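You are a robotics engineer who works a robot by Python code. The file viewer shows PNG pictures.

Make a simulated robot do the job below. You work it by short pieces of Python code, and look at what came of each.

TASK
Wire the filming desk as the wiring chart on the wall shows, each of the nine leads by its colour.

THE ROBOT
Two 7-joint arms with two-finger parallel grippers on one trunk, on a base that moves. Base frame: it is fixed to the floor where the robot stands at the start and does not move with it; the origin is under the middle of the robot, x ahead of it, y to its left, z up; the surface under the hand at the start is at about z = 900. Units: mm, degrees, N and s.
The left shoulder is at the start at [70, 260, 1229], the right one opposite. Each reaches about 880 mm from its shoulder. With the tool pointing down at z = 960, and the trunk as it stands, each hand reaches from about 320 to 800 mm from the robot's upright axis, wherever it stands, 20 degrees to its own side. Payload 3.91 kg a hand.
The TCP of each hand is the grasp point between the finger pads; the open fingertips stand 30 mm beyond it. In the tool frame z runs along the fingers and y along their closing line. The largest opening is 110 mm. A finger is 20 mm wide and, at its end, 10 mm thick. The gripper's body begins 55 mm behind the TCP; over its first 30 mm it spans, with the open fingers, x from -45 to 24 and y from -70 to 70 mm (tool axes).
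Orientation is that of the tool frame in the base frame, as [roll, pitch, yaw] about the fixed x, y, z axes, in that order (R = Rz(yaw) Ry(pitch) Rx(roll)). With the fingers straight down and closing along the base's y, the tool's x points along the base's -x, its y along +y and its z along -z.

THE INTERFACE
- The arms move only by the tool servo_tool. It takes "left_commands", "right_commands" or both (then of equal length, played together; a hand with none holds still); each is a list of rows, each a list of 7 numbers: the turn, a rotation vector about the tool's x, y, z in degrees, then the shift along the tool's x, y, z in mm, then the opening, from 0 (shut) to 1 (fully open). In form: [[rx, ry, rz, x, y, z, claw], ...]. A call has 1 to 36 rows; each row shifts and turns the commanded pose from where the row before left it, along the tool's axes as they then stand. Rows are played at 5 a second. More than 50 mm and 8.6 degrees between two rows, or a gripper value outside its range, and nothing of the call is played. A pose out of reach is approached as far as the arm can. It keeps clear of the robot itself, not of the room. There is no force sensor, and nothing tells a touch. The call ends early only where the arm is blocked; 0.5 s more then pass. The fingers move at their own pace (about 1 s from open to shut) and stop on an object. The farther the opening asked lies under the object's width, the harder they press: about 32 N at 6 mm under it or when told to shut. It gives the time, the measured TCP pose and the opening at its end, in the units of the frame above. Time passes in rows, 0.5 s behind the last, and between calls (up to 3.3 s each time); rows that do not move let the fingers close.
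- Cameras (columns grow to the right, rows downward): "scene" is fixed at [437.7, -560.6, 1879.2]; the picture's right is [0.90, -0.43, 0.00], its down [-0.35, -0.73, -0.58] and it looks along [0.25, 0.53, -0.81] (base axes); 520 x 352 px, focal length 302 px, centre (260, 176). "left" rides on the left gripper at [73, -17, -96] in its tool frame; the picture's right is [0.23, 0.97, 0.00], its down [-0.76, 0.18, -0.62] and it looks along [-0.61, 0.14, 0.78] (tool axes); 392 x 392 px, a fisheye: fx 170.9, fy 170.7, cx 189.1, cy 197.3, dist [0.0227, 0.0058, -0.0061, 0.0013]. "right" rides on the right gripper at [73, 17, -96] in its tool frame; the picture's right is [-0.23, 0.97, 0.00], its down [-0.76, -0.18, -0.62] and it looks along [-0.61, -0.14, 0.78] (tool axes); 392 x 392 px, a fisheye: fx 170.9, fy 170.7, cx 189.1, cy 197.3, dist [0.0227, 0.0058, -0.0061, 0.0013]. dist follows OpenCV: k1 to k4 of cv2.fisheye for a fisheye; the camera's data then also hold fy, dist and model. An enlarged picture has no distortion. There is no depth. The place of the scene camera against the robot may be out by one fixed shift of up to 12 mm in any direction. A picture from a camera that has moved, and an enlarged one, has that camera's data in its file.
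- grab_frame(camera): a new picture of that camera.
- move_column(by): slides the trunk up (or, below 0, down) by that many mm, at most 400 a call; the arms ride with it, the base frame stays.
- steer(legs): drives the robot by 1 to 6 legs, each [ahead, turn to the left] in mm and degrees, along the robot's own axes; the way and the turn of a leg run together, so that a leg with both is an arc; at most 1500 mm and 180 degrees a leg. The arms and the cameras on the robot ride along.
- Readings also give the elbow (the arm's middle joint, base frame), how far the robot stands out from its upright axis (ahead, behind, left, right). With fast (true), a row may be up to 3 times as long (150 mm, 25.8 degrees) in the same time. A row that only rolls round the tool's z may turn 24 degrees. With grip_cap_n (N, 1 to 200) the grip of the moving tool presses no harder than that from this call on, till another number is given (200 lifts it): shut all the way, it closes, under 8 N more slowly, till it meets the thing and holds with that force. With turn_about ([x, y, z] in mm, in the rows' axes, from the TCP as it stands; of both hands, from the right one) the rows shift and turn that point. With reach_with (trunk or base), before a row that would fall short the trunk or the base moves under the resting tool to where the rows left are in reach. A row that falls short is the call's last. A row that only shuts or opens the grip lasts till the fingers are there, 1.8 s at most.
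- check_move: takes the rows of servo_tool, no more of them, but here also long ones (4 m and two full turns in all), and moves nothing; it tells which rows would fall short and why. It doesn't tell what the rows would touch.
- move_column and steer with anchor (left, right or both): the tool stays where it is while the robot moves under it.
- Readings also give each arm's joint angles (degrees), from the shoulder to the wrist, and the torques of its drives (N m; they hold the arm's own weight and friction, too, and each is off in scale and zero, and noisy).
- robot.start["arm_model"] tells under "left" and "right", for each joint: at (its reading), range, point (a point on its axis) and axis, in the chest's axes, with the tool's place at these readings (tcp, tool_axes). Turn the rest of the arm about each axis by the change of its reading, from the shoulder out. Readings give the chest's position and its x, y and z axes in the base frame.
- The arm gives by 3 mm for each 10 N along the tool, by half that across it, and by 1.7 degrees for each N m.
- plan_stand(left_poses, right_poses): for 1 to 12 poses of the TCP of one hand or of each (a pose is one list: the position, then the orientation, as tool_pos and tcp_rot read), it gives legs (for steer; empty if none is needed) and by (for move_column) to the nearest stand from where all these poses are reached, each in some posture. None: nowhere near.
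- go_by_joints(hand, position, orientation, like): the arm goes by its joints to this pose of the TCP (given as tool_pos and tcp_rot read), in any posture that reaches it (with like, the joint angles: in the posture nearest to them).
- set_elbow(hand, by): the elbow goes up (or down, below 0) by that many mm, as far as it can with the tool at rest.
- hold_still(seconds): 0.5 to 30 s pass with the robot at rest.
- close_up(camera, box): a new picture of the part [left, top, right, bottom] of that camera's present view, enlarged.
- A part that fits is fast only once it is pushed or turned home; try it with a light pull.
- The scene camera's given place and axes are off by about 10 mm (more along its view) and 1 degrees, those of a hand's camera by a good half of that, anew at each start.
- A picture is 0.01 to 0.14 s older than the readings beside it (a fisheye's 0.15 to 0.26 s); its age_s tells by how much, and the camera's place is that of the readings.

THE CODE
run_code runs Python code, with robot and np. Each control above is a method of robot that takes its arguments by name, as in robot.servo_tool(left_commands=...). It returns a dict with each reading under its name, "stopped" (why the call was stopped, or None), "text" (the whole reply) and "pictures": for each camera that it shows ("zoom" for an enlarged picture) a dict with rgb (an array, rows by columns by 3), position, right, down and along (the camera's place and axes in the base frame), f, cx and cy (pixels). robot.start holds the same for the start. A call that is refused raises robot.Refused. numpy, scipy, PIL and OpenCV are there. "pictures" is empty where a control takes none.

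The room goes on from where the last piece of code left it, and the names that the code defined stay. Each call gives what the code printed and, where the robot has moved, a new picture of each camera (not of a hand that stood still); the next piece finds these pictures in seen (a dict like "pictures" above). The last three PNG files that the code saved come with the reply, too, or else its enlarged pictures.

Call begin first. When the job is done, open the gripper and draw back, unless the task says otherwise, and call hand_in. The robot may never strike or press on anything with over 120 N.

Request:
begin()

```text
The code runs in /workdir/runs/start0.
time: 0.0
left_tool_pos: [360.6, 140.5, 1244.8]
left_tcp_rot: [179.9, 0.0, -179.8]
left_finger_gap: 110.0
left_joint angles: [135.2, 24.3, -86.2, 123.5, -83.6, 46.5, -166.5]
left_joint torques: [16.46, 2.22, 6.62, -6.09, -0.25, -0.04, -0.01]
left_elbow: [321.5, 385.9, 1485.9]
right_tool_pos: [366.7, -126.7, 1284.4]
right_tcp_rot: [179.8, 0.1, 179.9]
right_finger_gap: 110.1
right_joint angles: [141.8, 21.3, -90.6, 115.8, -83.6, 51.2, -172.5]
right_joint torques: [17.9, 0.1, 3.23, -4.03, 0.04, -0.06, -0.04]
right_elbow: [297.0, -372.1, 1516.5]
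trunk travel left (down, up): [-739.0, 201.0]
robot x, y, heading: [0.8, -1.1, -0.1]
stands out: [412.0, 284.0, 449.0, 426.0]
chest position: [-0.0, -0.2, 1229.4]
chest axes: [[1.0, 0.0, -0.0001], [0.0, 1.0, 0.0], [0.0001, 0.0, 1.0]]
at 0 s; pictures: scene, right, left
```

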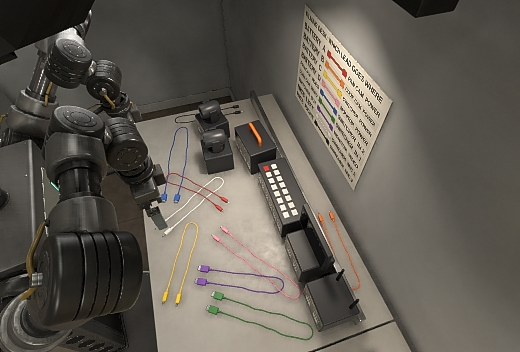

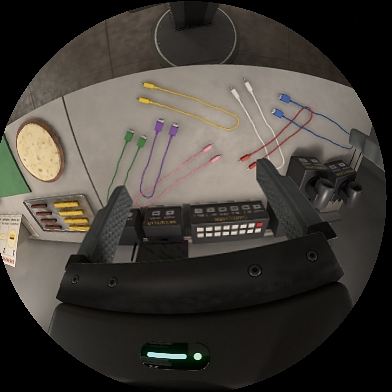

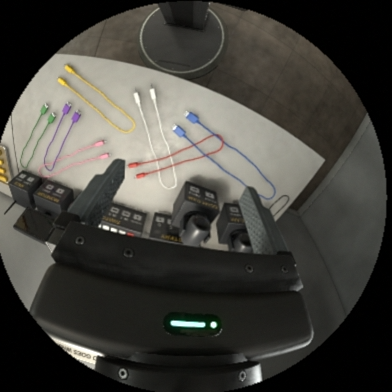

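```python
from PIL import Image
import os
print(robot.start.keys())
print(robot.start['arm_model'])
def save(p,name,scale=1):
    im=Image.fromarray(p['rgb'] if isinstance(p,dict) else p)
    if scale!=1: im=im.resize((int(im.width*scale),int(im.height*scale)),Image.LANCZOS)
    im.save(name)
r=robot.close_up(camera='scene',box=[285,0,405,195])
print(r['text']); 
z=r['pictures']['zoom']; print(z['rgb'].shape,{k:v for k,v in z.items() if k!='rgb'})
r=robot.close_up(camera='scene',box=[140,90,300,240])
r=robot.close_up(camera='scene',box=[140,190,380,352])
```

```text
dict_keys(['stopped', 'text', 'time', 'left_tool_pos', 'left_tcp_rot', 'left_finger_gap', 'left_joint angles', 'left_joint torques', 'left_elbow', 'right_tool_pos', 'right_tcp_rot', 'right_finger_gap', 'right_joint angles', 'right_joint torques', 'right_elbow', 'trunk travel left (down, up)', 'robot x, y, heading', 'stands out', 'chest position', 'chest axes', 'pictures', 'arm_model'])
{'left': {'at': [135.22, 24.27, -86.21, 123.52, -83.65, 46.51, -166.49], 'range': [[-66.0, 170.0], [-23.0, 147.0], [-147.0, 147.0], [2.0, 144.0], [-84.0, 84.0], [-115.0, 115.0], [-172.0, 172.0]], 'point': [[69.8, 187.8, 0.1], [69.8, 260.1, 0.1], [142.7, 306.8, 73.5], [320.3, 387.5, 255.4], [305.6, 153.9, 260.4], [360.3, 140.8, 207.0], [360.3, 140.7, 152.0]], 'axis': [[0.0, -1.0, 0.0], [-0.7099, 0.0, 0.7043], [-0.6421, -0.411, -0.6471], [0.7275, -0.0603, -0.6835], [-0.6689, 0.1596, -0.726], [0.2324, 0.9726, -0.0003], [-0.0007, 0.0005, 1.0]], 'slides': [False, False, False, False, False, False, False], 'tcp': [360.4, 140.7, 17.0], 'tool_axes': [[-1.0, -0.0013, -0.0007], [-0.0013, 1.0, -0.0005], [0.0007, -0.0005, -1.0]]}, 'right': {'at': [141.76, 21.27, -90.55, 115.83, -83.65, 51.23, -172.46], 'range': [[-66.0, 170.0], [-23.0, 147.0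], [-147.0, 147.0], [2.0, 144.0], [-84.0, 84.0], [-115.0, 115.0], [-172.0, 172.0]], 'point': [[69.8, -187.8, 0.1], [69.8, -260.2, 0.1], [135.3, -301.3, 83.2], [295.2, -368.5, 285.7], [304.6, -134.7, 294.2], [364.6, -126.9, 245.7], [364.7, -126.8, 190.7]], 'axis': [[0.0, -1.0, 0.0], [0.7856, 0.0, -0.6188], [0.5766, -0.3628, 0.732], [-0.7834, 0.009, 0.6215], [0.6201, 0.0795, 0.7805], [-0.1288, 0.9917, 0.0013], [0.0011, 0.0014, -1.0]], 'slides': [False, False, False, False, False, False, False], 'tcp': [364.8, -126.6, 55.7], 'tool_axes': [[-1.0, 0.0025, -0.0011], [0.0025, 1.0, 0.0014], [0.0011, 0.0014, -1.0]]}}
1.81 times; it has an f, cx and cy of its own
(352, 520, 3) {'position': array([ 437.7, -560.6, 1879.2]), 'right': array([ 0.9013, -0.4333,  0.    ]), 'down': array([-0.3517, -0.7316, -0.584 ]), 'along': array([ 0.2531,  0.5263, -0.8117]), 'f': 545.3, 'cx': 106.6, 'cy': 317.7, 'age_s': 0.047}
at 0 s; pictures: 002_zoom.png, 003_zoom.png, 004_zoom.png
```

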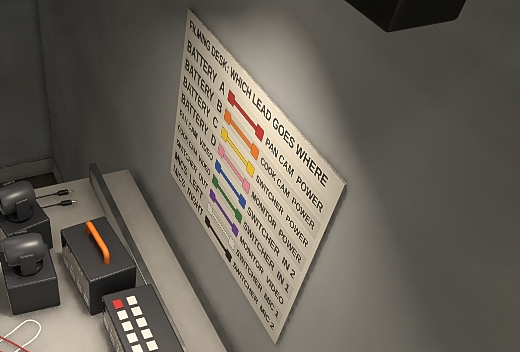

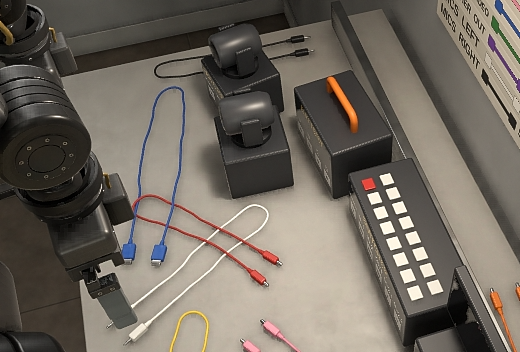

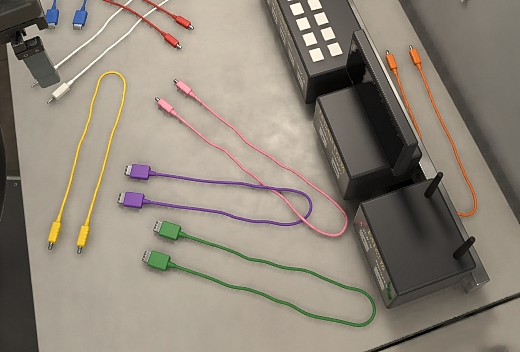

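```python
import cv2
ims=[]
def zoom(cam,box):
    r=robot.close_up(camera=cam,box=box); return r['pictures']['zoom']
def ray(p,u,v):
    d=p['along']+p['right']*(u-p['cx'])/p['f']+p['down']*(v-p['cy'])/p.get('fy',p['f']); return d/np.linalg.norm(d)
z1=zoom('scene',[290,30,380,100]); z2=zoom('scene',[290,80,380,150]); z3=zoom('scene',[300,125,390,195])
print(z1['rgb'].shape,z1['f'])
```

```text
(352, 520, 3) 1519.1
at 0 s; pictures: 005_zoom.png, 006_zoom.png, 007_zoom.png
```

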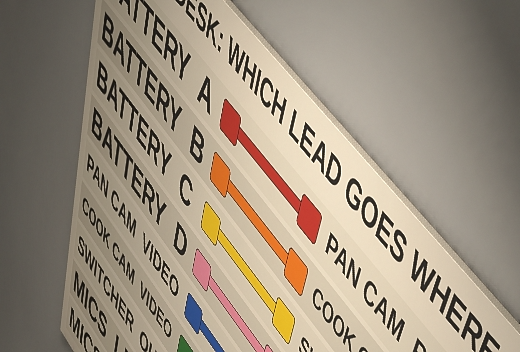

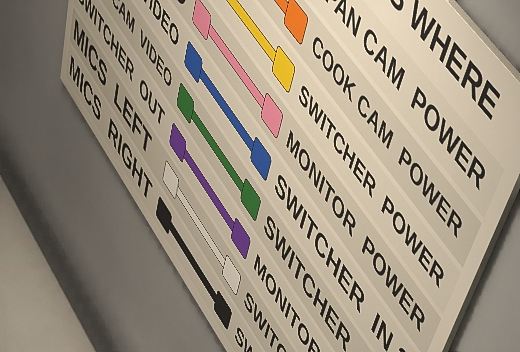

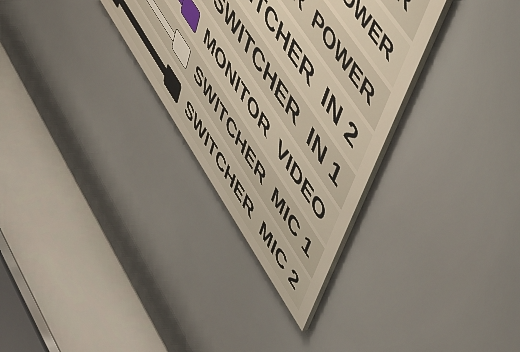

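```python
def proj(p,P):
    P=np.asarray(P,float); d=P-p['position']
    x=d@p['right']; y=d@p['down']; z=d@p['along']
    if 'dist' in p:
        r=np.hypot(x,y); th=np.arctan2(r,z); k=p['dist']
        td=th*(1+k[0]*th**2+k[1]*th**4+k[2]*th**6+k[3]*th**8)
        s=td/np.maximum(r,1e-9)
        return np.stack([p['cx']+p['f']*x*s,p['cy']+p.get('fy',p['f'])*y*s],-1)
    return np.stack([p['cx']+p['f']*x/z,p['cy']+p.get('fy',p['f'])*y/z],-1)
def ray(p,u,v):
    x=(u-p['cx'])/p['f']; y=(v-p['cy'])/p.get('fy',p['f'])
    if 'dist' in p:
        td=np.hypot(x,y); th=td; k=p['dist']
        for _ in range(20): th=td/(1+k[0]*th**2+k[1]*th**4+k[2]*th**6+k[3]*th**8)
        d=p['along']*np.cos(th)+np.sin(th)*(p['right']*x+p['down']*y)/max(td,1e-9)
    else: d=p['along']+p['right']*x+p['down']*y
    return d/np.linalg.norm(d)
def hit(p,u,v,z=900):
    d=ray(p,u,v); return p['position']+d*(z-p['position'][2])/d[2]
def ortho(ps,x0,x1,y0,y1,z=900,s=1.0,grid=100):
    # picture: up = +x, left=+y
    xs=np.arange(x1,x0,-1/s); ys=np.arange(y1,y0,-1/s)
    X,Y=np.meshgrid(xs,ys,indexing='ij'); P=np.stack([X,Y,np.full_like(X,z)],-1)
    out=np.zeros(X.shape+(3,),np.uint8)
    if isinstance(ps,dict): ps=[ps]
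    for p in ps:
        uv=proj(p,P).astype(np.float32); h,w=p['rgb'].shape[:2]
        m=(uv[...,0]>=1)&(uv[...,0]<w-1)&(uv[...,1]>=1)&(uv[...,1]<h-1)&((P-p['position'])@p['along']>0)
        im=cv2.remap(p['rgb'],uv[...,0],uv[...,1],cv2.INTER_CUBIC); out[m]=im[m]
    if grid:
        o=out.copy()
        for x in np.arange(np.ceil(x0/grid)*grid,x1,grid):
            r=int(round((x1-x)*s)); cv2.line(o,(0,r),(o.shape[1],r),(0,255,255),1)
        for y in np.arange(np.ceil(y0/grid)*grid,y1,grid):
            c=int(round((y1-y)*s)); cv2.line(o,(c,0),(c,o.shape[0]),(0,255,255),1)
        out=cv2.addWeighted(out,0.75,o,0.25,0)
        for x in np.arange(np.ceil(x0/grid)*grid,x1,grid):
            r=int(round((x1-x)*s)); cv2.putText(out,str(int(x)),(2,r-2),0,0.4,(0,255,255),1)
        for y in np.arange(np.ceil(y0/grid)*grid,y1,grid):
            c=int(round((y1-y)*s)); cv2.putText(out,str(int(y)),(c+2,12),0,0.4,(0,255,255),1)
    return out
def scene_tiles(x0=130,y0=85,x1=400,y1=352,w=104,h=70):
    ps=[]
    for v in range(y0,y1,h-6):
        for u in range(x0,x1,w-6):
            vv=min(v,352-h); uu=min(u,520-w)
            ps.append(zoom('scene',[uu,vv,uu+w,vv+h]))
    return ps
ps=scene_tiles()
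save(ortho(ps,250,950,-600,700,s=1.1),'map.png')
print({k:v for k,v in robot.start['pictures']['left'].items() if k!='rgb'})
save(ortho(robot.start['pictures']['left'],250,950,-600,700,s=1.0),'mapl.png')
save(ortho(robot.start['pictures']['right'],250,950,-600,700,s=1.0),'mapr.png')
```

```text
{'position': array([ 286.3,  123.6, 1343.2]), 'right': array([-2.285e-01,  9.736e-01, -6.000e-04]), 'down': array([0.7606, 0.1788, 0.624 ]), 'along': array([ 0.6076,  0.1421, -0.7814]), 'f': 170.9, 'cx': 189.1, 'cy': 197.3, 'fy': 170.7, 'dist': array([ 0.0227,  0.0058, -0.0061,  0.0013]), 'model': 'fisheye', 'age_s': 0.182}
at 0 s; pictures: map.png, mapl.png, mapr.png
```

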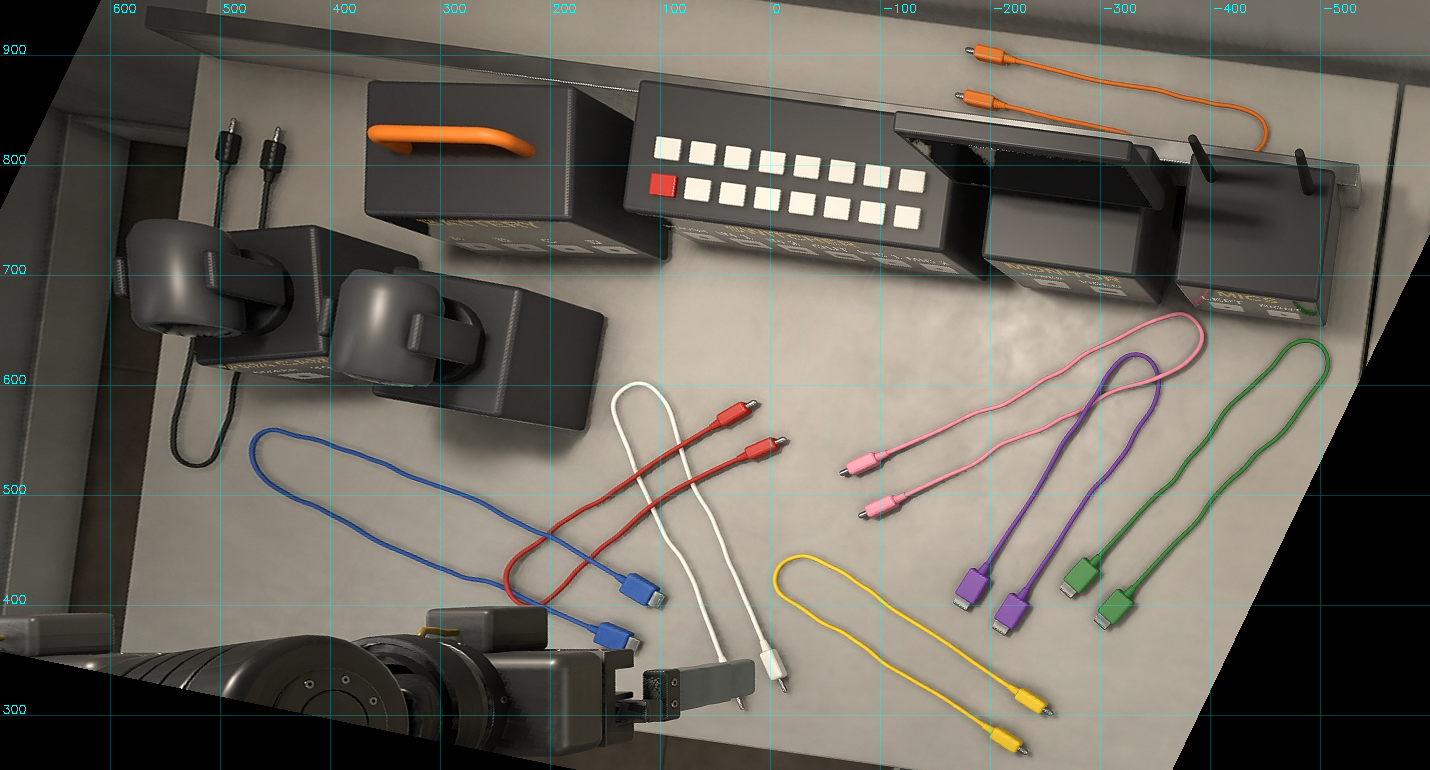

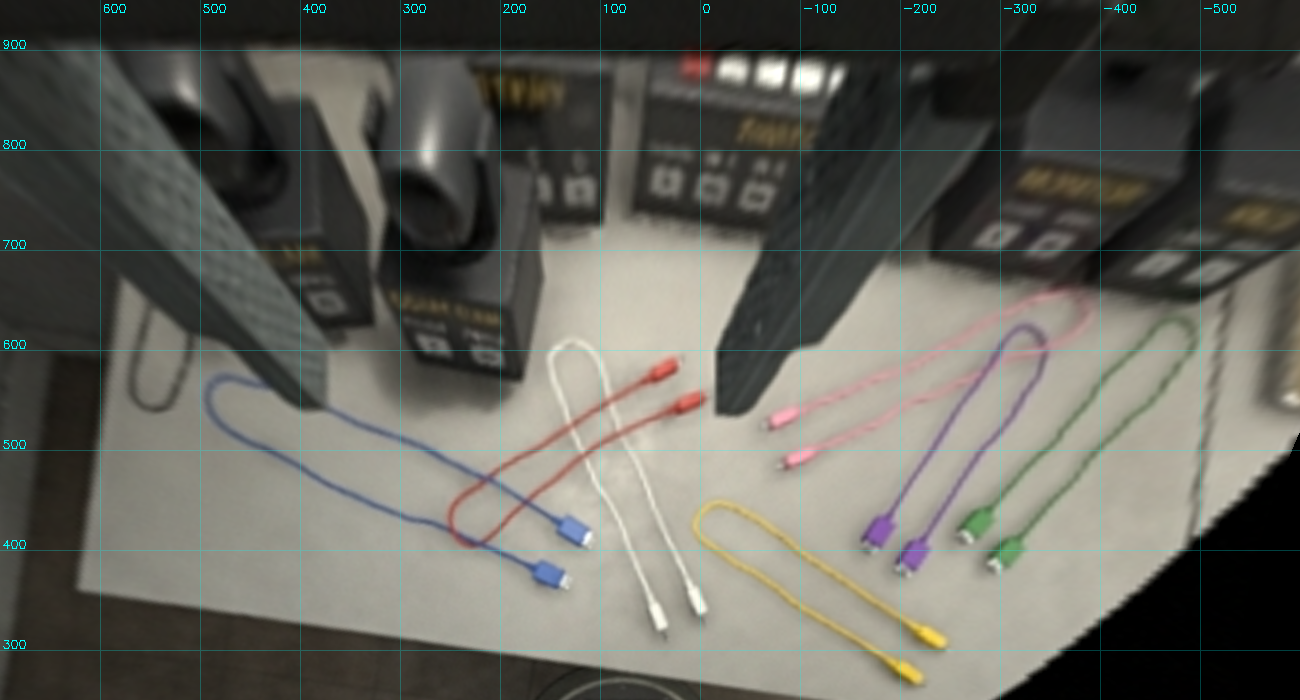

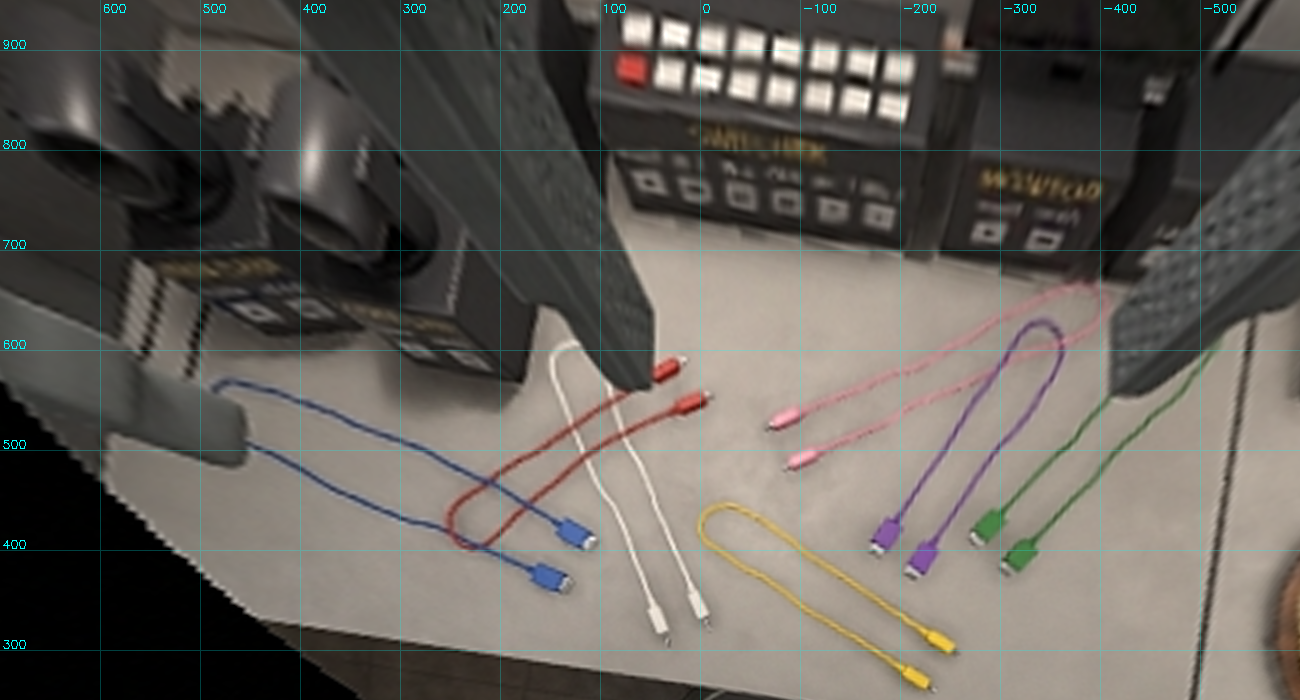

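```python
from scipy.spatial.transform import Rotation as Rot
np.set_printoptions(precision=2,suppress=True,linewidth=160)
S=dict(robot.start)
def upd(r):
    for k,v in r.items():
        if k not in('pictures','text'): S[k]=v
    return r
def pose(h): return np.array(S[h+'_tool_pos'],float), Rot.from_euler('xyz',S[h+'_tcp_rot'],degrees=True).as_matrix()
print(robot.grab_frame(camera='right')['text'])
a=zoom('right',[180,185,280,255]); b=zoom('right',[120,185,200,245]); c=zoom('left',[160,170,270,250])
print({k:v for k,v in a.items() if k!='rgb'},a['rgb'].shape)
```

```text
taken
{'position': array([ 291.7, -111.1, 1379.2]), 'right': array([0.23, 0.97, 0.  ]), 'down': array([ 0.76, -0.18,  0.62]), 'along': array([ 0.61, -0.14, -0.78]), 'f': 591.4, 'cx': 32.3, 'cy': 104.9, 'age_s': 0.197} (392, 392, 3)
at 0 s; pictures: 024_zoom.png, 025_zoom.png, 026_zoom.png
```

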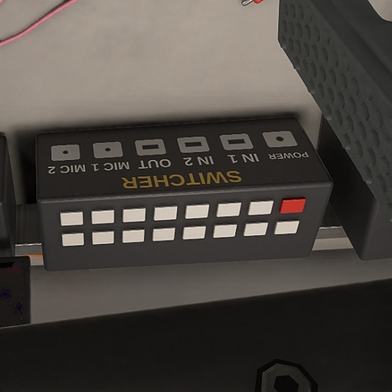

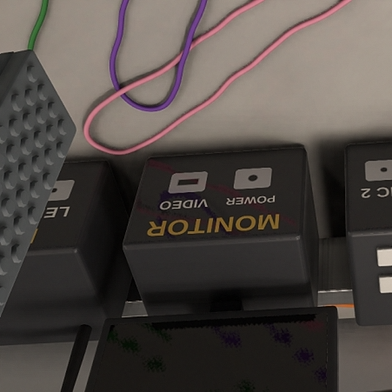

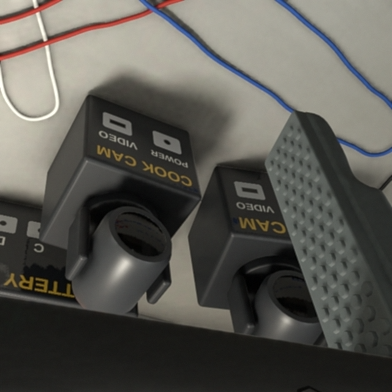

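```python
AM=robot.start['arm_model']
def fk_chest(h,q,full=False):
    m=AM[h]; R=np.eye(3); t=np.zeros(3); pts=[];axs=[]
    for i in range(7):
        a=np.array(m['axis'][i]); a=a/np.linalg.norm(a); p=np.array(m['point'][i])
        pts.append(R@p+t); axs.append(R@a)
        Ri=Rot.from_rotvec(a*np.radians(q[i]-m['at'][i])).as_matrix()
        t=R@(p-Ri@p)+t; R=R@Ri
    P=R@np.array(m['tcp'])+t; Rt=R@np.array(m['tool_axes']).T
    return (P,Rt,np.array(pts),np.array(axs)) if full else (P,Rt)
def chest(): return np.array(S['chest position']),np.array(S['chest axes']).T
def TR(psi,tilt,flip=False,roll=0):
    f=np.array([np.cos(np.radians(psi)),np.sin(np.radians(psi)),0]); u=np.array([0,0,1.]); l=np.cross(u,f)
    t=np.radians(tilt); z=np.sin(t)*f-np.cos(t)*u; y=-l if flip else l
    R=np.stack([np.cross(y,z),y,z],1)
    return Rot.from_rotvec(f*np.radians(roll)).as_matrix()@R
def eul(R): return [float(x) for x in Rot.from_matrix(R).as_euler('xyz',degrees=True)]
def ik(h,P,R,q0,ch=None,it=100,margin=2):
    cp,cR=ch or chest(); P=cR.T@(np.array(P)-cp); R=cR.T@R
    rg=np.array(AM[h]['range']); lo=rg[:,0]+margin; hi=rg[:,1]-margin; q=np.clip(np.array(q0,float),lo,hi)
    for k in range(it):
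        p,r,pts,axs=fk_chest(h,q,True)
        e=np.r_[(P-p)/300,Rot.from_matrix(R@r.T).as_rotvec()]
        if np.linalg.norm(e)<1e-3: return q,True
        J=np.vstack([np.cross(axs,p-pts).T/300,axs.T])
        free=np.ones(7,bool)
        for _ in range(3):
            Jf=J*free; dq=Jf.T@np.linalg.solve(Jf@Jf.T+1e-3*np.eye(6),e)
            bad=((q<=lo+1e-6)&(dq<0))|((q>=hi-1e-6)&(dq>0))
            if not (bad&free).any(): break
            free&=~bad
        dq=np.degrees(dq); dq*=min(1,15/max(abs(dq).max(),1e-9)); q=np.clip(q+dq,lo,hi)
    return q,False
def ik_all(h,P,R,ch=None,n=20,seed=0):
    rs=np.random.RandomState(seed); rg=np.array(AM[h]['range']); out=[]
    for i in range(n):
        q,ok=ik(h,P,R,rg[:,0]+(rg[:,1]-rg[:,0])*(0.15+0.7*rs.rand(7)),ch,it=60)
        if ok: out.append((min((q-rg[:,0]).min(),(rg[:,1]-q).min()),q))
    return sorted(out,key=lambda a:-a[0])
for flip in(False,True):
  for tilt in(0,20,35,50):
    for P in([680,-100,930],[420,-200,930]):
        s=ik_all('right',P,TR(-6.5,tilt,flip),n=14)
        print(flip,tilt,P,len(s),(s[0][1].round(0),fk_chest('right',s[0][1],True)[2][3].round(0)) if s else '')
```

```text
False 0 [680, -100, 930] 6 (array([  91.,  -13., -134.,   22.,  -71.,   41.,  138.]), array([ 434., -154.,  -14.]))
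False 0 [420, -200, 930] 3 (array([ 116.,   18., -140.,  126.,  -43.,   -1., -168.]), array([ 409., -360.,  138.]))
False 20 [680, -100, 930] 8 (array([  45.,   -7.,  -21.,   75.,    5., -102.,   23.]), array([ 354., -204., -246.]))
False 20 [420, -200, 930] 2 (array([ 114.,   12., -140.,  137.,  -52.,  -30., -151.]), array([ 422., -319.,  129.]))
False 35 [680, -100, 930] 6 (array([ 41.,   0., -36.,  85.,  19., -92.,  22.]), array([ 337., -243., -269.]))
False 35 [420, -200, 930] 0 
False 50 [680, -100, 930] 12 (array([ 50.,  14., -52.,  89., -35., -80.,  91.]), array([ 367., -328., -226.]))
False 50 [420, -200, 930] 0 
True 0 [680, -100, 930] 14 (array([  91.,  -13., -134.,   23.,  -71.,   41.,  -41.]), array([ 434., -155.,  -13.]))
True 0 [420, -200, 930] 6 (array([ 101.,   29., -114.,  125.,  -69.,   -3.,   10.]), array([ 411., -418.,   52.]))
True 20 [680, -100, 930] 12 (array([  92.,    6., -106.,   64.,  -68.,   -9.,  -25.]), array([ 449., -269.,    4.]))
True 20 [420, -200, 930] 6 (array([ 111.,   14., -136.,  137.,  -57.,  -29.,   30.]), array([ 424., -334.,  115.]))
True 35 [680, -100, 930] 11 (array([  40.,    0.,  -31.,   85.,   -1.,  -92., -143.]), array([ 336., -246., -270.]))
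True 35 [420, -200, 930] 0 
True 50 [680, -100, 930] 12 (array([ 54.,  14., -55.,  88., -47., -78., -74.]), array([ 381., -329., -207.]))
True 50 [420, -200, 930] 0
at 0 s; pictures: none, as the robot has not moved
```

```python
def best(h,P,R,dz=0,n=10,dx=0,dy=0):
    ch=(np.array([dx,dy,1229.4+dz]),np.eye(3))
    s=ik_all(h,P,R,ch,n=n)
    return s[0] if s else None
for dz in(0,100,200):
  for flip in(False,True):
    for tilt in(0,25,45):
        o=[]
        for P in([680,-100,930],[550,-200,930],[420,-200,930]):
            s=best('right',P,TR(-6.5,tilt,flip),dz,n=8)
            o.append(str(s[1].round(0).astype(int).tolist()) if s else '-')
        print(dz,flip,tilt,*o)
```

```text
0 False 0 [91, -13, -134, 22, -71, 41, 138] [91, 25, -98, 91, -82, 1, 162] [116, 18, -140, 126, -43, -1, -168]
0 False 25 [43, -4, -28, 79, 17, -99, 17] - [108, 13, -132, 140, -67, -36, -142]
0 False 45 [41, 6, -46, 89, 24, -85, 27] [21, 19, -30, 122, -6, -95, 45] -
0 True 0 [91, -13, -134, 23, -71, 41, -42] [94, 25, -105, 92, -77, 3, -17] [101, 29, -114, 125, -69, -3, 10]
0 True 25 [92, 7, -106, 69, -67, -16, -22] [93, 28, -106, 112, -75, -28, -1] [109, 12, -135, 140, -64, -36, 38]
0 True 45 [50, 10, -42, 85, -54, -81, -80] [95, 21, -120, 120, -77, -53, 20] -
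100 False 0 [56, -9, -5, 35, -33, -91, 50] [78, 24, -96, 82, -77, -9, 154] -
100 False 25 [52, 4, -38, 59, -60, -71, 98] [17, 7, -20, 106, 6, -97, 20] [0, -20, 17, 128, -62, -104, 42]
100 False 45 [65, 14, -88, 75, -43, -59, 129] [48, 34, -71, 109, -56, -75, 133] [-12, -20, -14, 130, 62, -58, -62]
100 True 0 [61, -19, -3, 22, 48, -82, 156] [78, 24, -96, 82, -78, -10, -26] [83, 29, -110, 115, -71, -16, 1]
100 True 25 [85, 3, -119, 62, -53, -15, -22] [72, 29, -94, 101, -73, -42, -16] [89, 17, -130, 128, -69, -48, 28]
100 True 45 [56, 15, -74, 76, -35, -65, -70] [39, 34, -61, 110, -43, -78, -68] [28, 39, -65, 130, -41, -94, -64]
200 False 0 - [71, 19, -105, 69, -64, -9, 146] [67, 29, -106, 101, -67, -25, 166]
200 False 25 [66, 2, -99, 41, -47, -26, 130] [21, 16, -26, 90, -45, -76, 78] [1, 20, -28, 114, -25, -84, 64]
200 False 45 [53, 11, -87, 60, -15, -54, 103] [41, 34, -88, 96, 7, -67, 86] [11, 28, -75, 111, 72, -61, 13]
200 True 0 - [62, 20, -84, 65, -74, -21, -43] [64, 29, -101, 100, -70, -26, -15]
200 True 25 [54, 4, -62, 44, -42, -50, -82] [69, 26, -109, 89, -49, -42, -28] [56, 31, -100, 111, -68, -62, -10]
200 True 45 [46, 10, -75, 61, -4, -56, -97] [33, 32, -77, 96, 15, -66, -109] [58, 21, -118, 110, -81, -86, 21]
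at 0 s; pictures: none, as the robot has not moved
```

```python
def st(h): 
    P,R=pose(h); print(h,P,np.array(eul(R)),'gap',S[h+'_finger_gap'],'q',S[h+'_joint angles'])
def gj(h,P,R,like=None):
    kw={} if like is None else dict(like=[float(x) for x in like])
    r=upd(robot.go_by_joints(hand=h,position=[float(x) for x in P],orientation=eul(R),**kw))
    if r['stopped']: print('STOPPED',r['stopped'])
    CMD[h]=None
    return r
CMD={'left':None,'right':None}
r=upd(robot.move_column(by=100)); print(r['text'])
s=ik_all('right',[500,-200,1200],TR(-6.5,40,True),n=20)
for m,q in s[:6]: print(m,q,fk_chest('right',q,True)[2][3])
```

```text
time: 1.8
left_tool_pos: [362.2, 140.4, 1345.3]
left_tcp_rot: [179.9, 0.0, -179.8]
left_finger_gap: 110.0
left_joint angles: [135.3, 24.3, -86.2, 123.4, -83.7, 46.6, -166.6]
left_joint torques: [16.8, 2.38, 6.5, -6.22, -0.32, 0.05, -0.03]
left_elbow: [320.3, 386.2, 1582.0]
right_tool_pos: [366.3, -127.2, 1384.7]
right_tcp_rot: [179.8, 0.1, 179.8]
right_finger_gap: 110.1
right_joint angles: [141.9, 21.2, -90.6, 115.6, -83.7, 51.4, -172.6]
right_joint torques: [18.58, -0.18, 3.05, -4.29, -0.06, 0.0, -0.07]
right_elbow: [295.4, -368.5, 1613.5]
trunk travel left (down, up): [-839.0, 101.0]
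robot x, y, heading: [0.8, -1.1, -0.1]
stands out: [413.0, 284.0, 449.0, 425.0]
chest position: [0.7, -0.4, 1327.3]
chest axes: [[1.0, 0.0, -0.0007], [0.0, 1.0, 0.0], [0.0007, 0.0, 1.0]]
6.269453104360991 [ 127.73   20.67 -119.03  137.73  -74.54  -21.27   30.09] [ 366.54 -368.33  210.71]
6.212226220109073 [ 126.39   21.33 -117.01  137.79  -76.66  -21.11   30.2 ] [ 369.94 -372.04  203.84]
6.188681542188618 [ 126.13   21.45 -116.65  137.81  -77.08  -21.09   30.23] [ 370.58 -372.74  202.51]
5.279928880509914 [ 125.06   21.94 -115.04  137.85  -78.72  -20.94   30.31] [ 373.18 -375.43  197.04]
4.958256579793314 [ 124.84   22.02 -114.72  137.85  -79.04  -20.92   30.32] [ 373.72 -375.89  195.93]
2.4040234110002388 [ 123.15   22.71 -112.21  137.93  -81.6   -20.71   30.44] [ 377.68 -379.75  187.23]
at 2 s; pictures: scene, right, left
```

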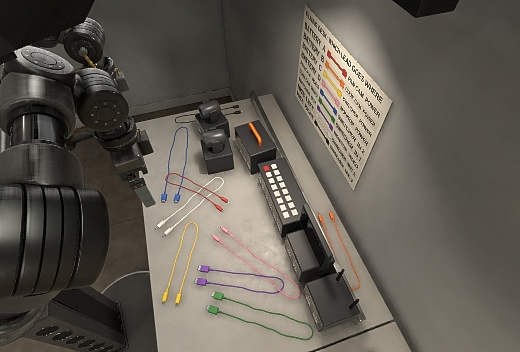

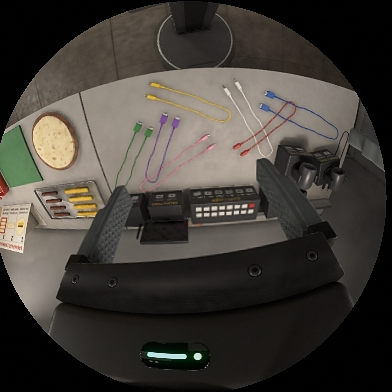

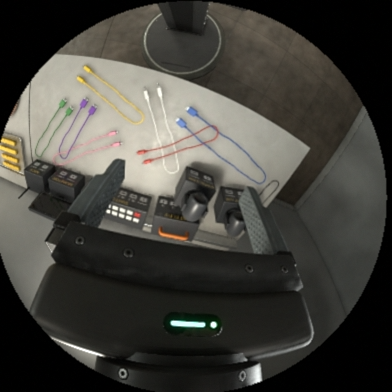

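```python
GR={'left':1.0,'right':1.0}
def mkrows(P0,R0,wps,g0,step=40,astep=7):
    rows=[]; P=np.array(P0,float); R=R0.copy(); g=g0
    for wp in wps:
        P1=np.array(wp[0],float); R1=wp[1]; g1=g if len(wp)<3 or wp[2] is None else wp[2]
        stp=wp[3] if len(wp)>3 else step
        rv=Rot.from_matrix(R.T@R1).as_rotvec()
        n=int(max(1,np.ceil(np.linalg.norm(P1-P)/stp),np.ceil(np.degrees(np.linalg.norm(rv))/astep)))
        Pa=P.copy();Ra=R.copy()
        for i in range(1,n+1):
            Pn=Pa+(P1-Pa)*i/n; Rn=Ra@Rot.from_rotvec(rv*i/n).as_matrix()
            rows.append([*np.degrees(rv/n),*(R.T@(Pn-P)),g1]); P,R=Pn,Rn
        g=g1
    return [[float(x) for x in r] for r in rows]
def chk(h,wps):
    P,R=pose(h); rows=mkrows(P,R,wps,GR[h],step=150,astep=25)
    return robot.check_move(**{h+'_commands':rows})
r=chk('right',[([420,-150,1120],TR(0,0))]); print(r)
```

```text
{'stopped': None, 'text': 'every row is in reach', 'every row is in reach': '', 'pictures': {}}
at 2 s; pictures: scene
```

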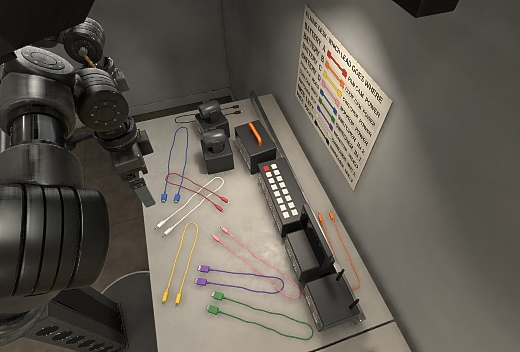

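```python
def mv(h,wps,step=40,astep=7,quiet=False,**kw):
    P,R=pose(h); rows=mkrows(P,R,wps,GR[h],step,astep)
    for i in range(0,len(rows),36):
        r=upd(robot.servo_tool(**{h+'_commands':rows[i:i+36]},**kw))
        if r['stopped']: print('STOPPED',r['stopped']); break
    GR[h]=rows[-1][6]
    P,R=pose(h)
    if not quiet: print(h,'at',P,'err',P-np.array(wps[-1][0]),'rot err',np.degrees(Rot.from_matrix(R@wps[-1][1].T).as_rotvec()),'gap',S[h+'_finger_gap'])
    return r
def frame(cam):
    r=robot.grab_frame(camera=cam); return list(r['pictures'].values())[0]
def zoomat(cam,P,half=30,fr=None):
    fr=fr or frame(cam); u,v=proj(fr,np.array(P,float)); H,W=fr['rgb'].shape[:2]
    hx=half*W/H
    u=np.clip(u,hx,W-hx); v=np.clip(v,half,H-half)
    return zoom(cam,[float(u-hx),float(v-half),float(u+hx),float(v+half)])
r=mv('right',[([480,-150,1080],TR(0,0))]); print(r['text']); print(r['pictures'].keys())
```

```text
right at [ 479.3 -149.6 1079.9] err [-0.7  0.4 -0.1] rot err [ 0.2 -0.2 -0.2] gap 110.1
time: 4.9
left_tool_pos: [360.1, 140.5, 1345.5]
left_tcp_rot: [179.9, 0.0, -179.8]
left_finger_gap: 110.0
left_joint angles: [135.1, 24.3, -86.2, 123.6, -83.6, 46.4, -166.4]
left_joint torques: [16.47, 1.95, 6.46, -6.05, -0.23, -0.04, 0.02]
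left_elbow: [321.1, 386.4, 1582.4]
right_tool_pos: [479.3, -149.6, 1079.9]
right_tcp_rot: [179.8, 0.2, 179.8]
right_finger_gap: 110.1
right_joint angles: [125.2, 6.5, -145.9, 114.0, -32.0, 15.1, -172.4]
right_joint torques: [25.54, 0.73, 2.34, -2.25, 0.06, -0.12, -0.02]
right_elbow: [394.1, -285.8, 1525.5]
right joints allow a turn about the tool's z of: [350.0, 0.0]
trunk travel left (down, up): [-839.0, 101.0]
robot x, y, heading: [0.8, -1.1, -0.1]
stands out: [524.0, 284.0, 449.0, 358.0]
chest position: [0.1, 0.0, 1329.2]
chest axes: [[1.0, 0.0, 0.0001], [0.0, 1.0, 0.0002], [-0.0001, -0.0002, 1.0]]
dict_keys([])
at 5 s; pictures: scene, right
```

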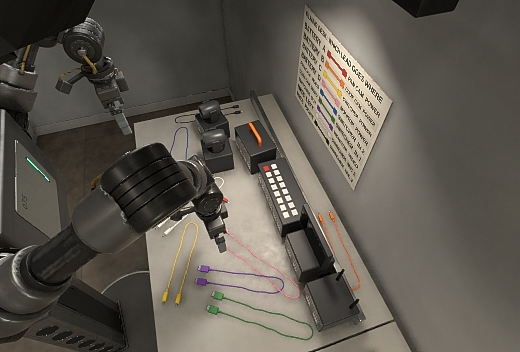

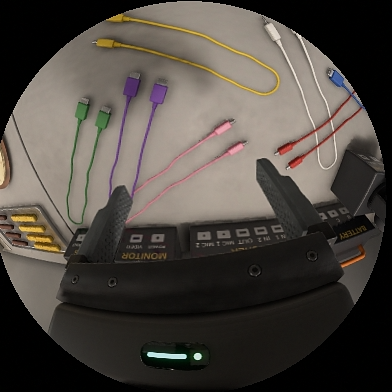

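```python
def montage(ims,cols,name,rot=False,scale=1):
    ims=[(i['rgb'] if isinstance(i,dict) else i) for i in ims]
    if rot: ims=[i[::-1,::-1] for i in ims]
    h=max(i.shape[0] for i in ims); w=max(i.shape[1] for i in ims); rows=-(-len(ims)//cols)
    M=np.zeros((rows*h,cols*w,3),np.uint8)
    for k,i in enumerate(ims): M[k//cols*h:k//cols*h+i.shape[0],k%cols*w:k%cols*w+i.shape[1]]=i
    save(M,name,scale)
zs=[zoom('right',b) for b in ([185,215,245,275],[230,210,290,270],[115,210,175,270],[120,60,180,120],[200,110,260,170],[60,80,120,140])]
print([z['f'] for z in zs])
montage(zs,3,'a.png',rot=True,scale=1.2)
```

```text
[976.5, 841.6, 962.1, 649.2, 909.7, 557.6]
at 5 s; pictures: a.png
```

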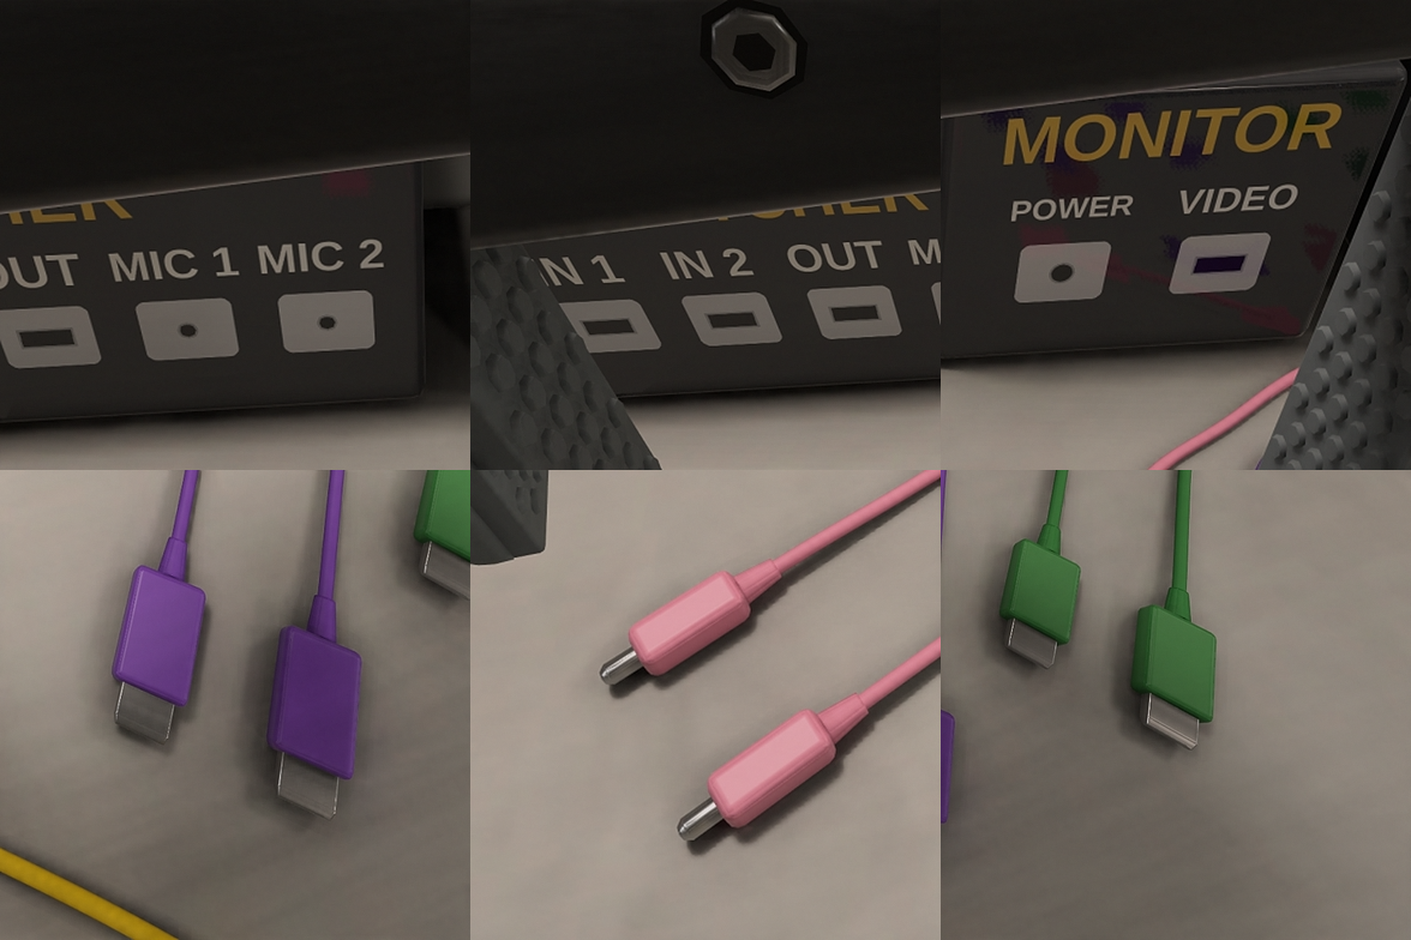

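```python
def tiles(cam,pts,half=33):
    fr=frame(cam); out=[]; done=[]
    for P in pts:
        u,v=proj(fr,np.array(P,float))
        if any(abs(u-a)<half*0.55 and abs(v-b)<half*0.55 for a,b in done): continue
        if np.hypot(u-fr['cx'],v-fr['cy'])>185 and cam!='scene': continue
        try: out.append(zoomat(cam,P,half,fr)); done.append((u,v))
        except robot.Refused as e: print('refused',e)
    return out
def planeview(ps,C,ex,ey,w,h,s=3):
    # picture centred on C, right=ex, up=ey
    a=(np.arange(int(w*s))+0.5)/s-w/2; b=h/2-(np.arange(int(h*s))+0.5)/s
    A,B=np.meshgrid(a,b); P=np.array(C,float)+A[...,None]*ex+B[...,None]*ey
    out=np.zeros(A.shape+(3,),np.uint8); bestd=np.full(A.shape,1e9)
    if isinstance(ps,dict): ps=[ps]
    for p in ps:
        uv=proj(p,P).astype(np.float32); H,W=p['rgb'].shape[:2]
        d=np.maximum(abs(uv[...,0]-W/2)/W,abs(uv[...,1]-H/2)/H)
        m=(d<0.495)&((P-p['position'])@p['along']>0)&(d<bestd)
        im=cv2.remap(p['rgb'],uv[...,0],uv[...,1],cv2.INTER_CUBIC); out[m]=im[m]; bestd[m]=d[m]
    return out
def fvec(psi): return np.array([np.cos(np.radians(psi)),np.sin(np.radians(psi)),0.])
def lvec(psi): return fvec(psi+90)
UP=np.array([0,0,1.])
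def rowpt(y,z=930): return np.array([725+(y-0)*np.tan(np.radians(6.7)),y,z])
VIEWS=[]
def survey(cam,ys=np.arange(-500,300,25),extra=()):
    t=tiles(cam,[rowpt(y,935) for y in ys]+list(extra)); VIEWS.append((cam,t)); return t
mv('right',[([420,-150,1040],TR(0,0))])
t1=survey('right')
mv('right',[([420,-20,1040],TR(0,0))])
t2=survey('right')
ims=[planeview(t,rowpt(-100,945),-lvec(-6.7),UP,900,120,1.6) for t in (t1,t2)]
montage(ims,1,'a.png')
```

```text
right at [ 418.7 -152.9 1040.6] err [-1.3 -2.9  0.6] rot err [-0.5  0.1  0.4] gap 110.1
right at [ 422.3  -18.7 1039.5] err [ 2.3  1.3 -0.5] rot err [-0.1  0.2 -0.1] gap 110.1
at 8 s; pictures: scene, right, a.png
```

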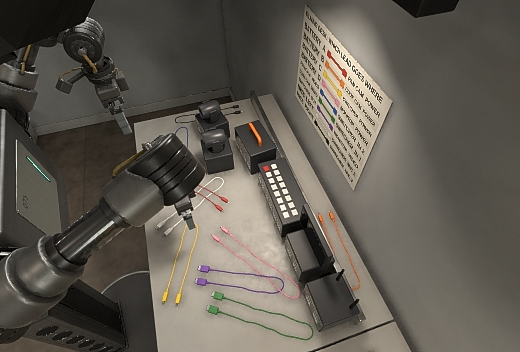

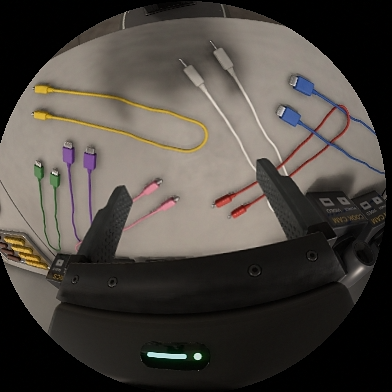

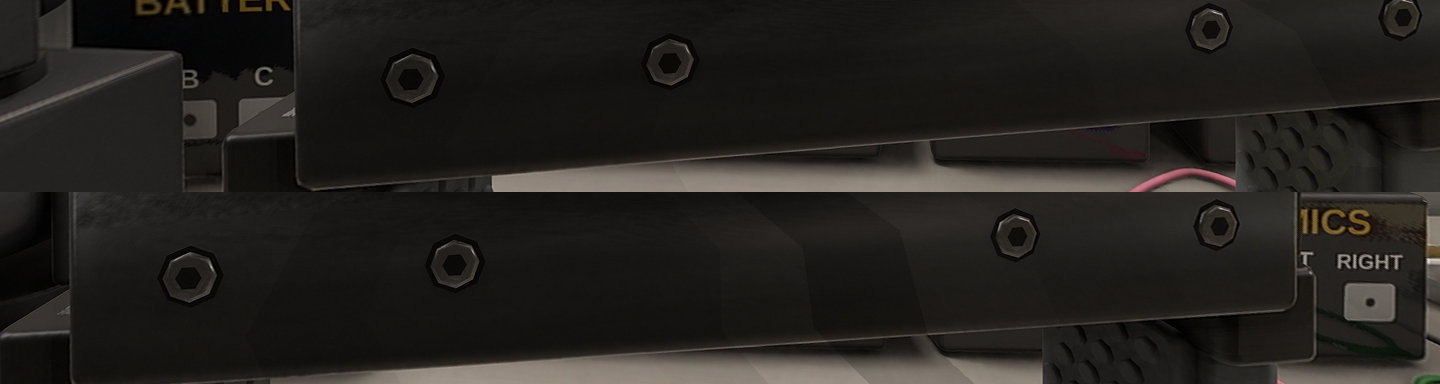

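```python
VIEWS=[]
print(chk('right',[([520,-150,1130],TR(0,0)),([520,-150,1130],TR(-90,0)),([520,-150,1130],TR(0,0,True)),([560,-150,1080],TR(-6.7,45,True))])['text'])
print(chk('right',[([520,-150,1130],TR(0,0)),([520,-150,1130],TR(90,0)),([520,-150,1130],TR(0,0,True)),([560,-150,1080],TR(-6.7,45,True))])['text'])
```

```text
right hand would fall short: row 2 (row 2: joint 3, 7 at its end (1 is at the shoulder); short by 25.0 mm and 0.0 degrees; another posture of the arm reaches the last pose; with reach_with the robot looks for a place from which the rows are in reach)
right hand would fall short: row 2, 3, 4, 5, 6, 7, 8, 9, 10, 11, 12 (row 2: joint 3, 7 at its end (1 is at the shoulder); short by 25.0 mm and 0.0 degrees; another posture of the arm reaches the last pose; with reach_with the robot looks for a place from which the rows are in reach)
at 8 s; pictures: scene
```

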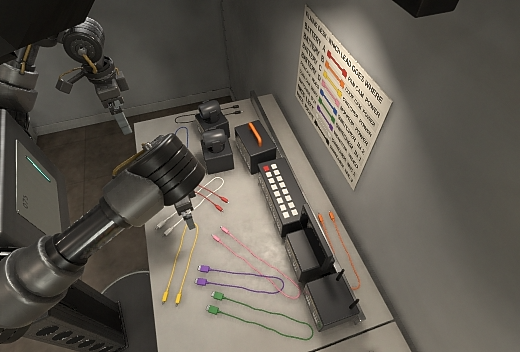

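```python
mv('right',[([430,-120,1130],TR(-30,0)),([450,-170,1130],TR(-100,0)),([470,-200,1130],TR(0,0,True))]); st('right')
s=ik_all('right',[580,-150,1060],TR(-6.7,45,True),n=20)
for m,q in s[:8]: print(m,q,fk_chest('right',q,True)[2][3])
print(chk('right',[([580,-150,1060],TR(-6.7,45,True))])['text'])
```

```text
right at [ 468.9 -199.8 1129.6] err [-1.1  0.2 -0.4] rot err [ 0.3 -0.2 -0.1] gap 110.1
right [ 468.9 -199.8 1129.6] [-179.7   -0.2   -0.1] gap 110.1 q [120.7, 26.0, -122.9, 118.5, -60.9, 15.4, -1.3]
13.972687986121798 [  44.38   23.08  -65.24  115.31   40.86 -101.03 -149.18] [ 330.26 -382.53 -247.48]
7.767186044737585 [  99.16   14.02 -117.66  112.9   -76.23  -44.81   18.6 ] [ 441.05 -325.15   45.42]
6.876321874471799 [  26.76  -11.65    2.18  112.81  -77.12 -105.49 -104.45] [ 264.41 -184.87 -316.99]
6.324275758465902 [  98.13   14.58 -116.02  112.78  -77.68  -45.26   18.2 ] [ 441.15 -328.4    39.47]
5.773476901431323 [  97.72   14.78 -115.38  112.72  -78.23  -45.45   18.04] [ 441.17 -329.58   37.1 ]
4.782480457871458 [  97.     15.14 -114.23  112.62  -79.22  -45.77   17.77] [ 441.17 -331.66   32.92]
4.611029502400086 [  96.88   15.19 -114.05  112.61  -79.39  -45.83   17.74] [ 441.17 -331.98   32.26]
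3.993991718709111 [  96.42   15.41 -113.32  112.55  -80.01  -46.03   17.56] [ 441.15 -333.23   29.58]
every row is in reach
at 14 s; pictures: scene, right
```

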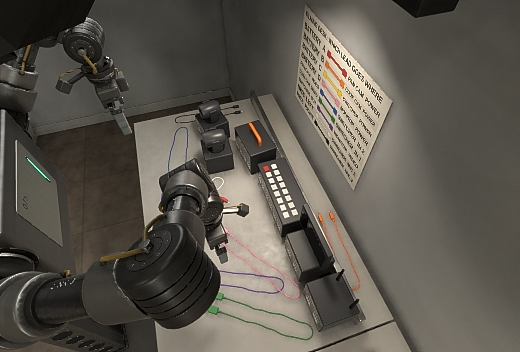

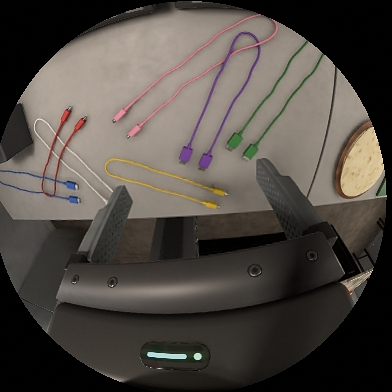

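```python
mv('right',[([570,-150,1020],TR(-6.7,45,True))]); st('right')
t1=survey('right')
save(planeview(t1,rowpt(-100,945),-lvec(-6.7),UP,900,140,1.6),'a.png')
save(zoomat('scene',[540,-150,1080],50),'b.png',1.5)
save(zoomat('left',[540,-150,1080],50),'c.png',1.5)
```

```text
right at [ 569.1 -149.9 1018.6] err [-0.9  0.1 -1.4] rot err [-0. -0. -0.] gap 110.1
right [ 569.1 -149.9 1018.6] [180.  -45.   -6.7] gap 110.1 q [100.7, 8.1, -130.9, 112.7, -65.8, -46.7, 23.4]
at 16 s; pictures: scene, right, a.png, b.png, c.png
```

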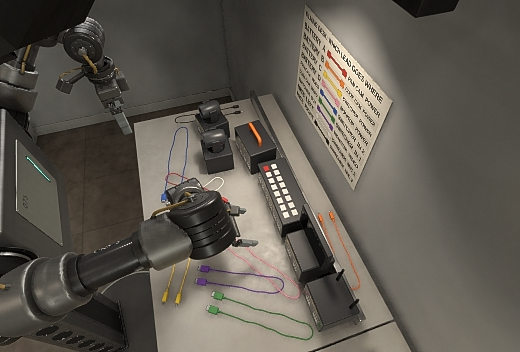

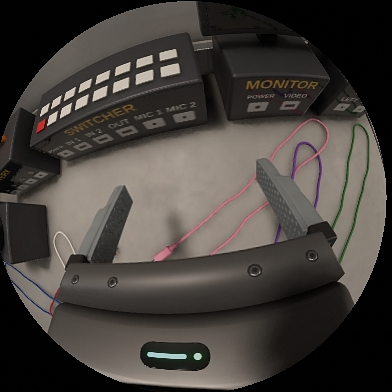

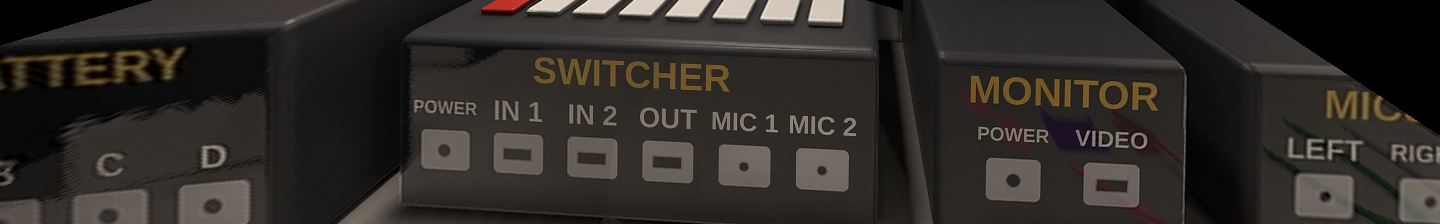

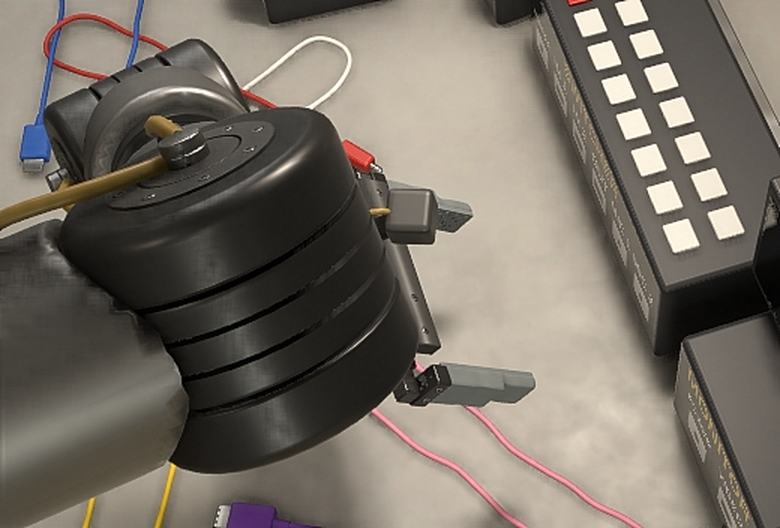

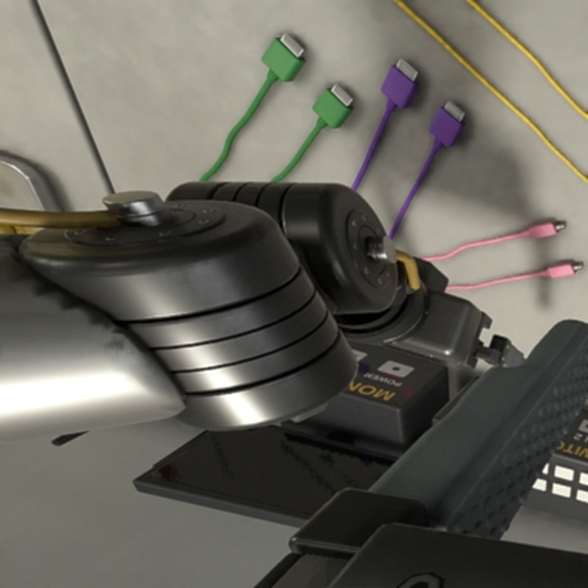

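```python
for P,psi,tl in (([560,-330,1010],-15,45),([560,-20,1010],5,45)):
    print(chk('right',[(P,TR(psi,tl,True))])['text'])
    mv('right',[(P,TR(psi,tl,True))]); survey('right')
ims=[planeview(t,rowpt(-100,935),-lvec(-6.7),UP,1000,140,1.5) for c,t in VIEWS]
montage(ims,1,'a.png')
```

```text
every row is in reach
right at [ 559.3 -329.7 1009.4] err [-0.7  0.3 -0.6] rot err [-0.04  0.11  0.33] gap 110.1
every row is in reach
right at [ 560.8  -19.4 1008.8] err [ 0.8  0.6 -1.2] rot err [ 0.35  0.03 -0.65] gap 110.1
at 20 s; pictures: scene, right, a.png
```

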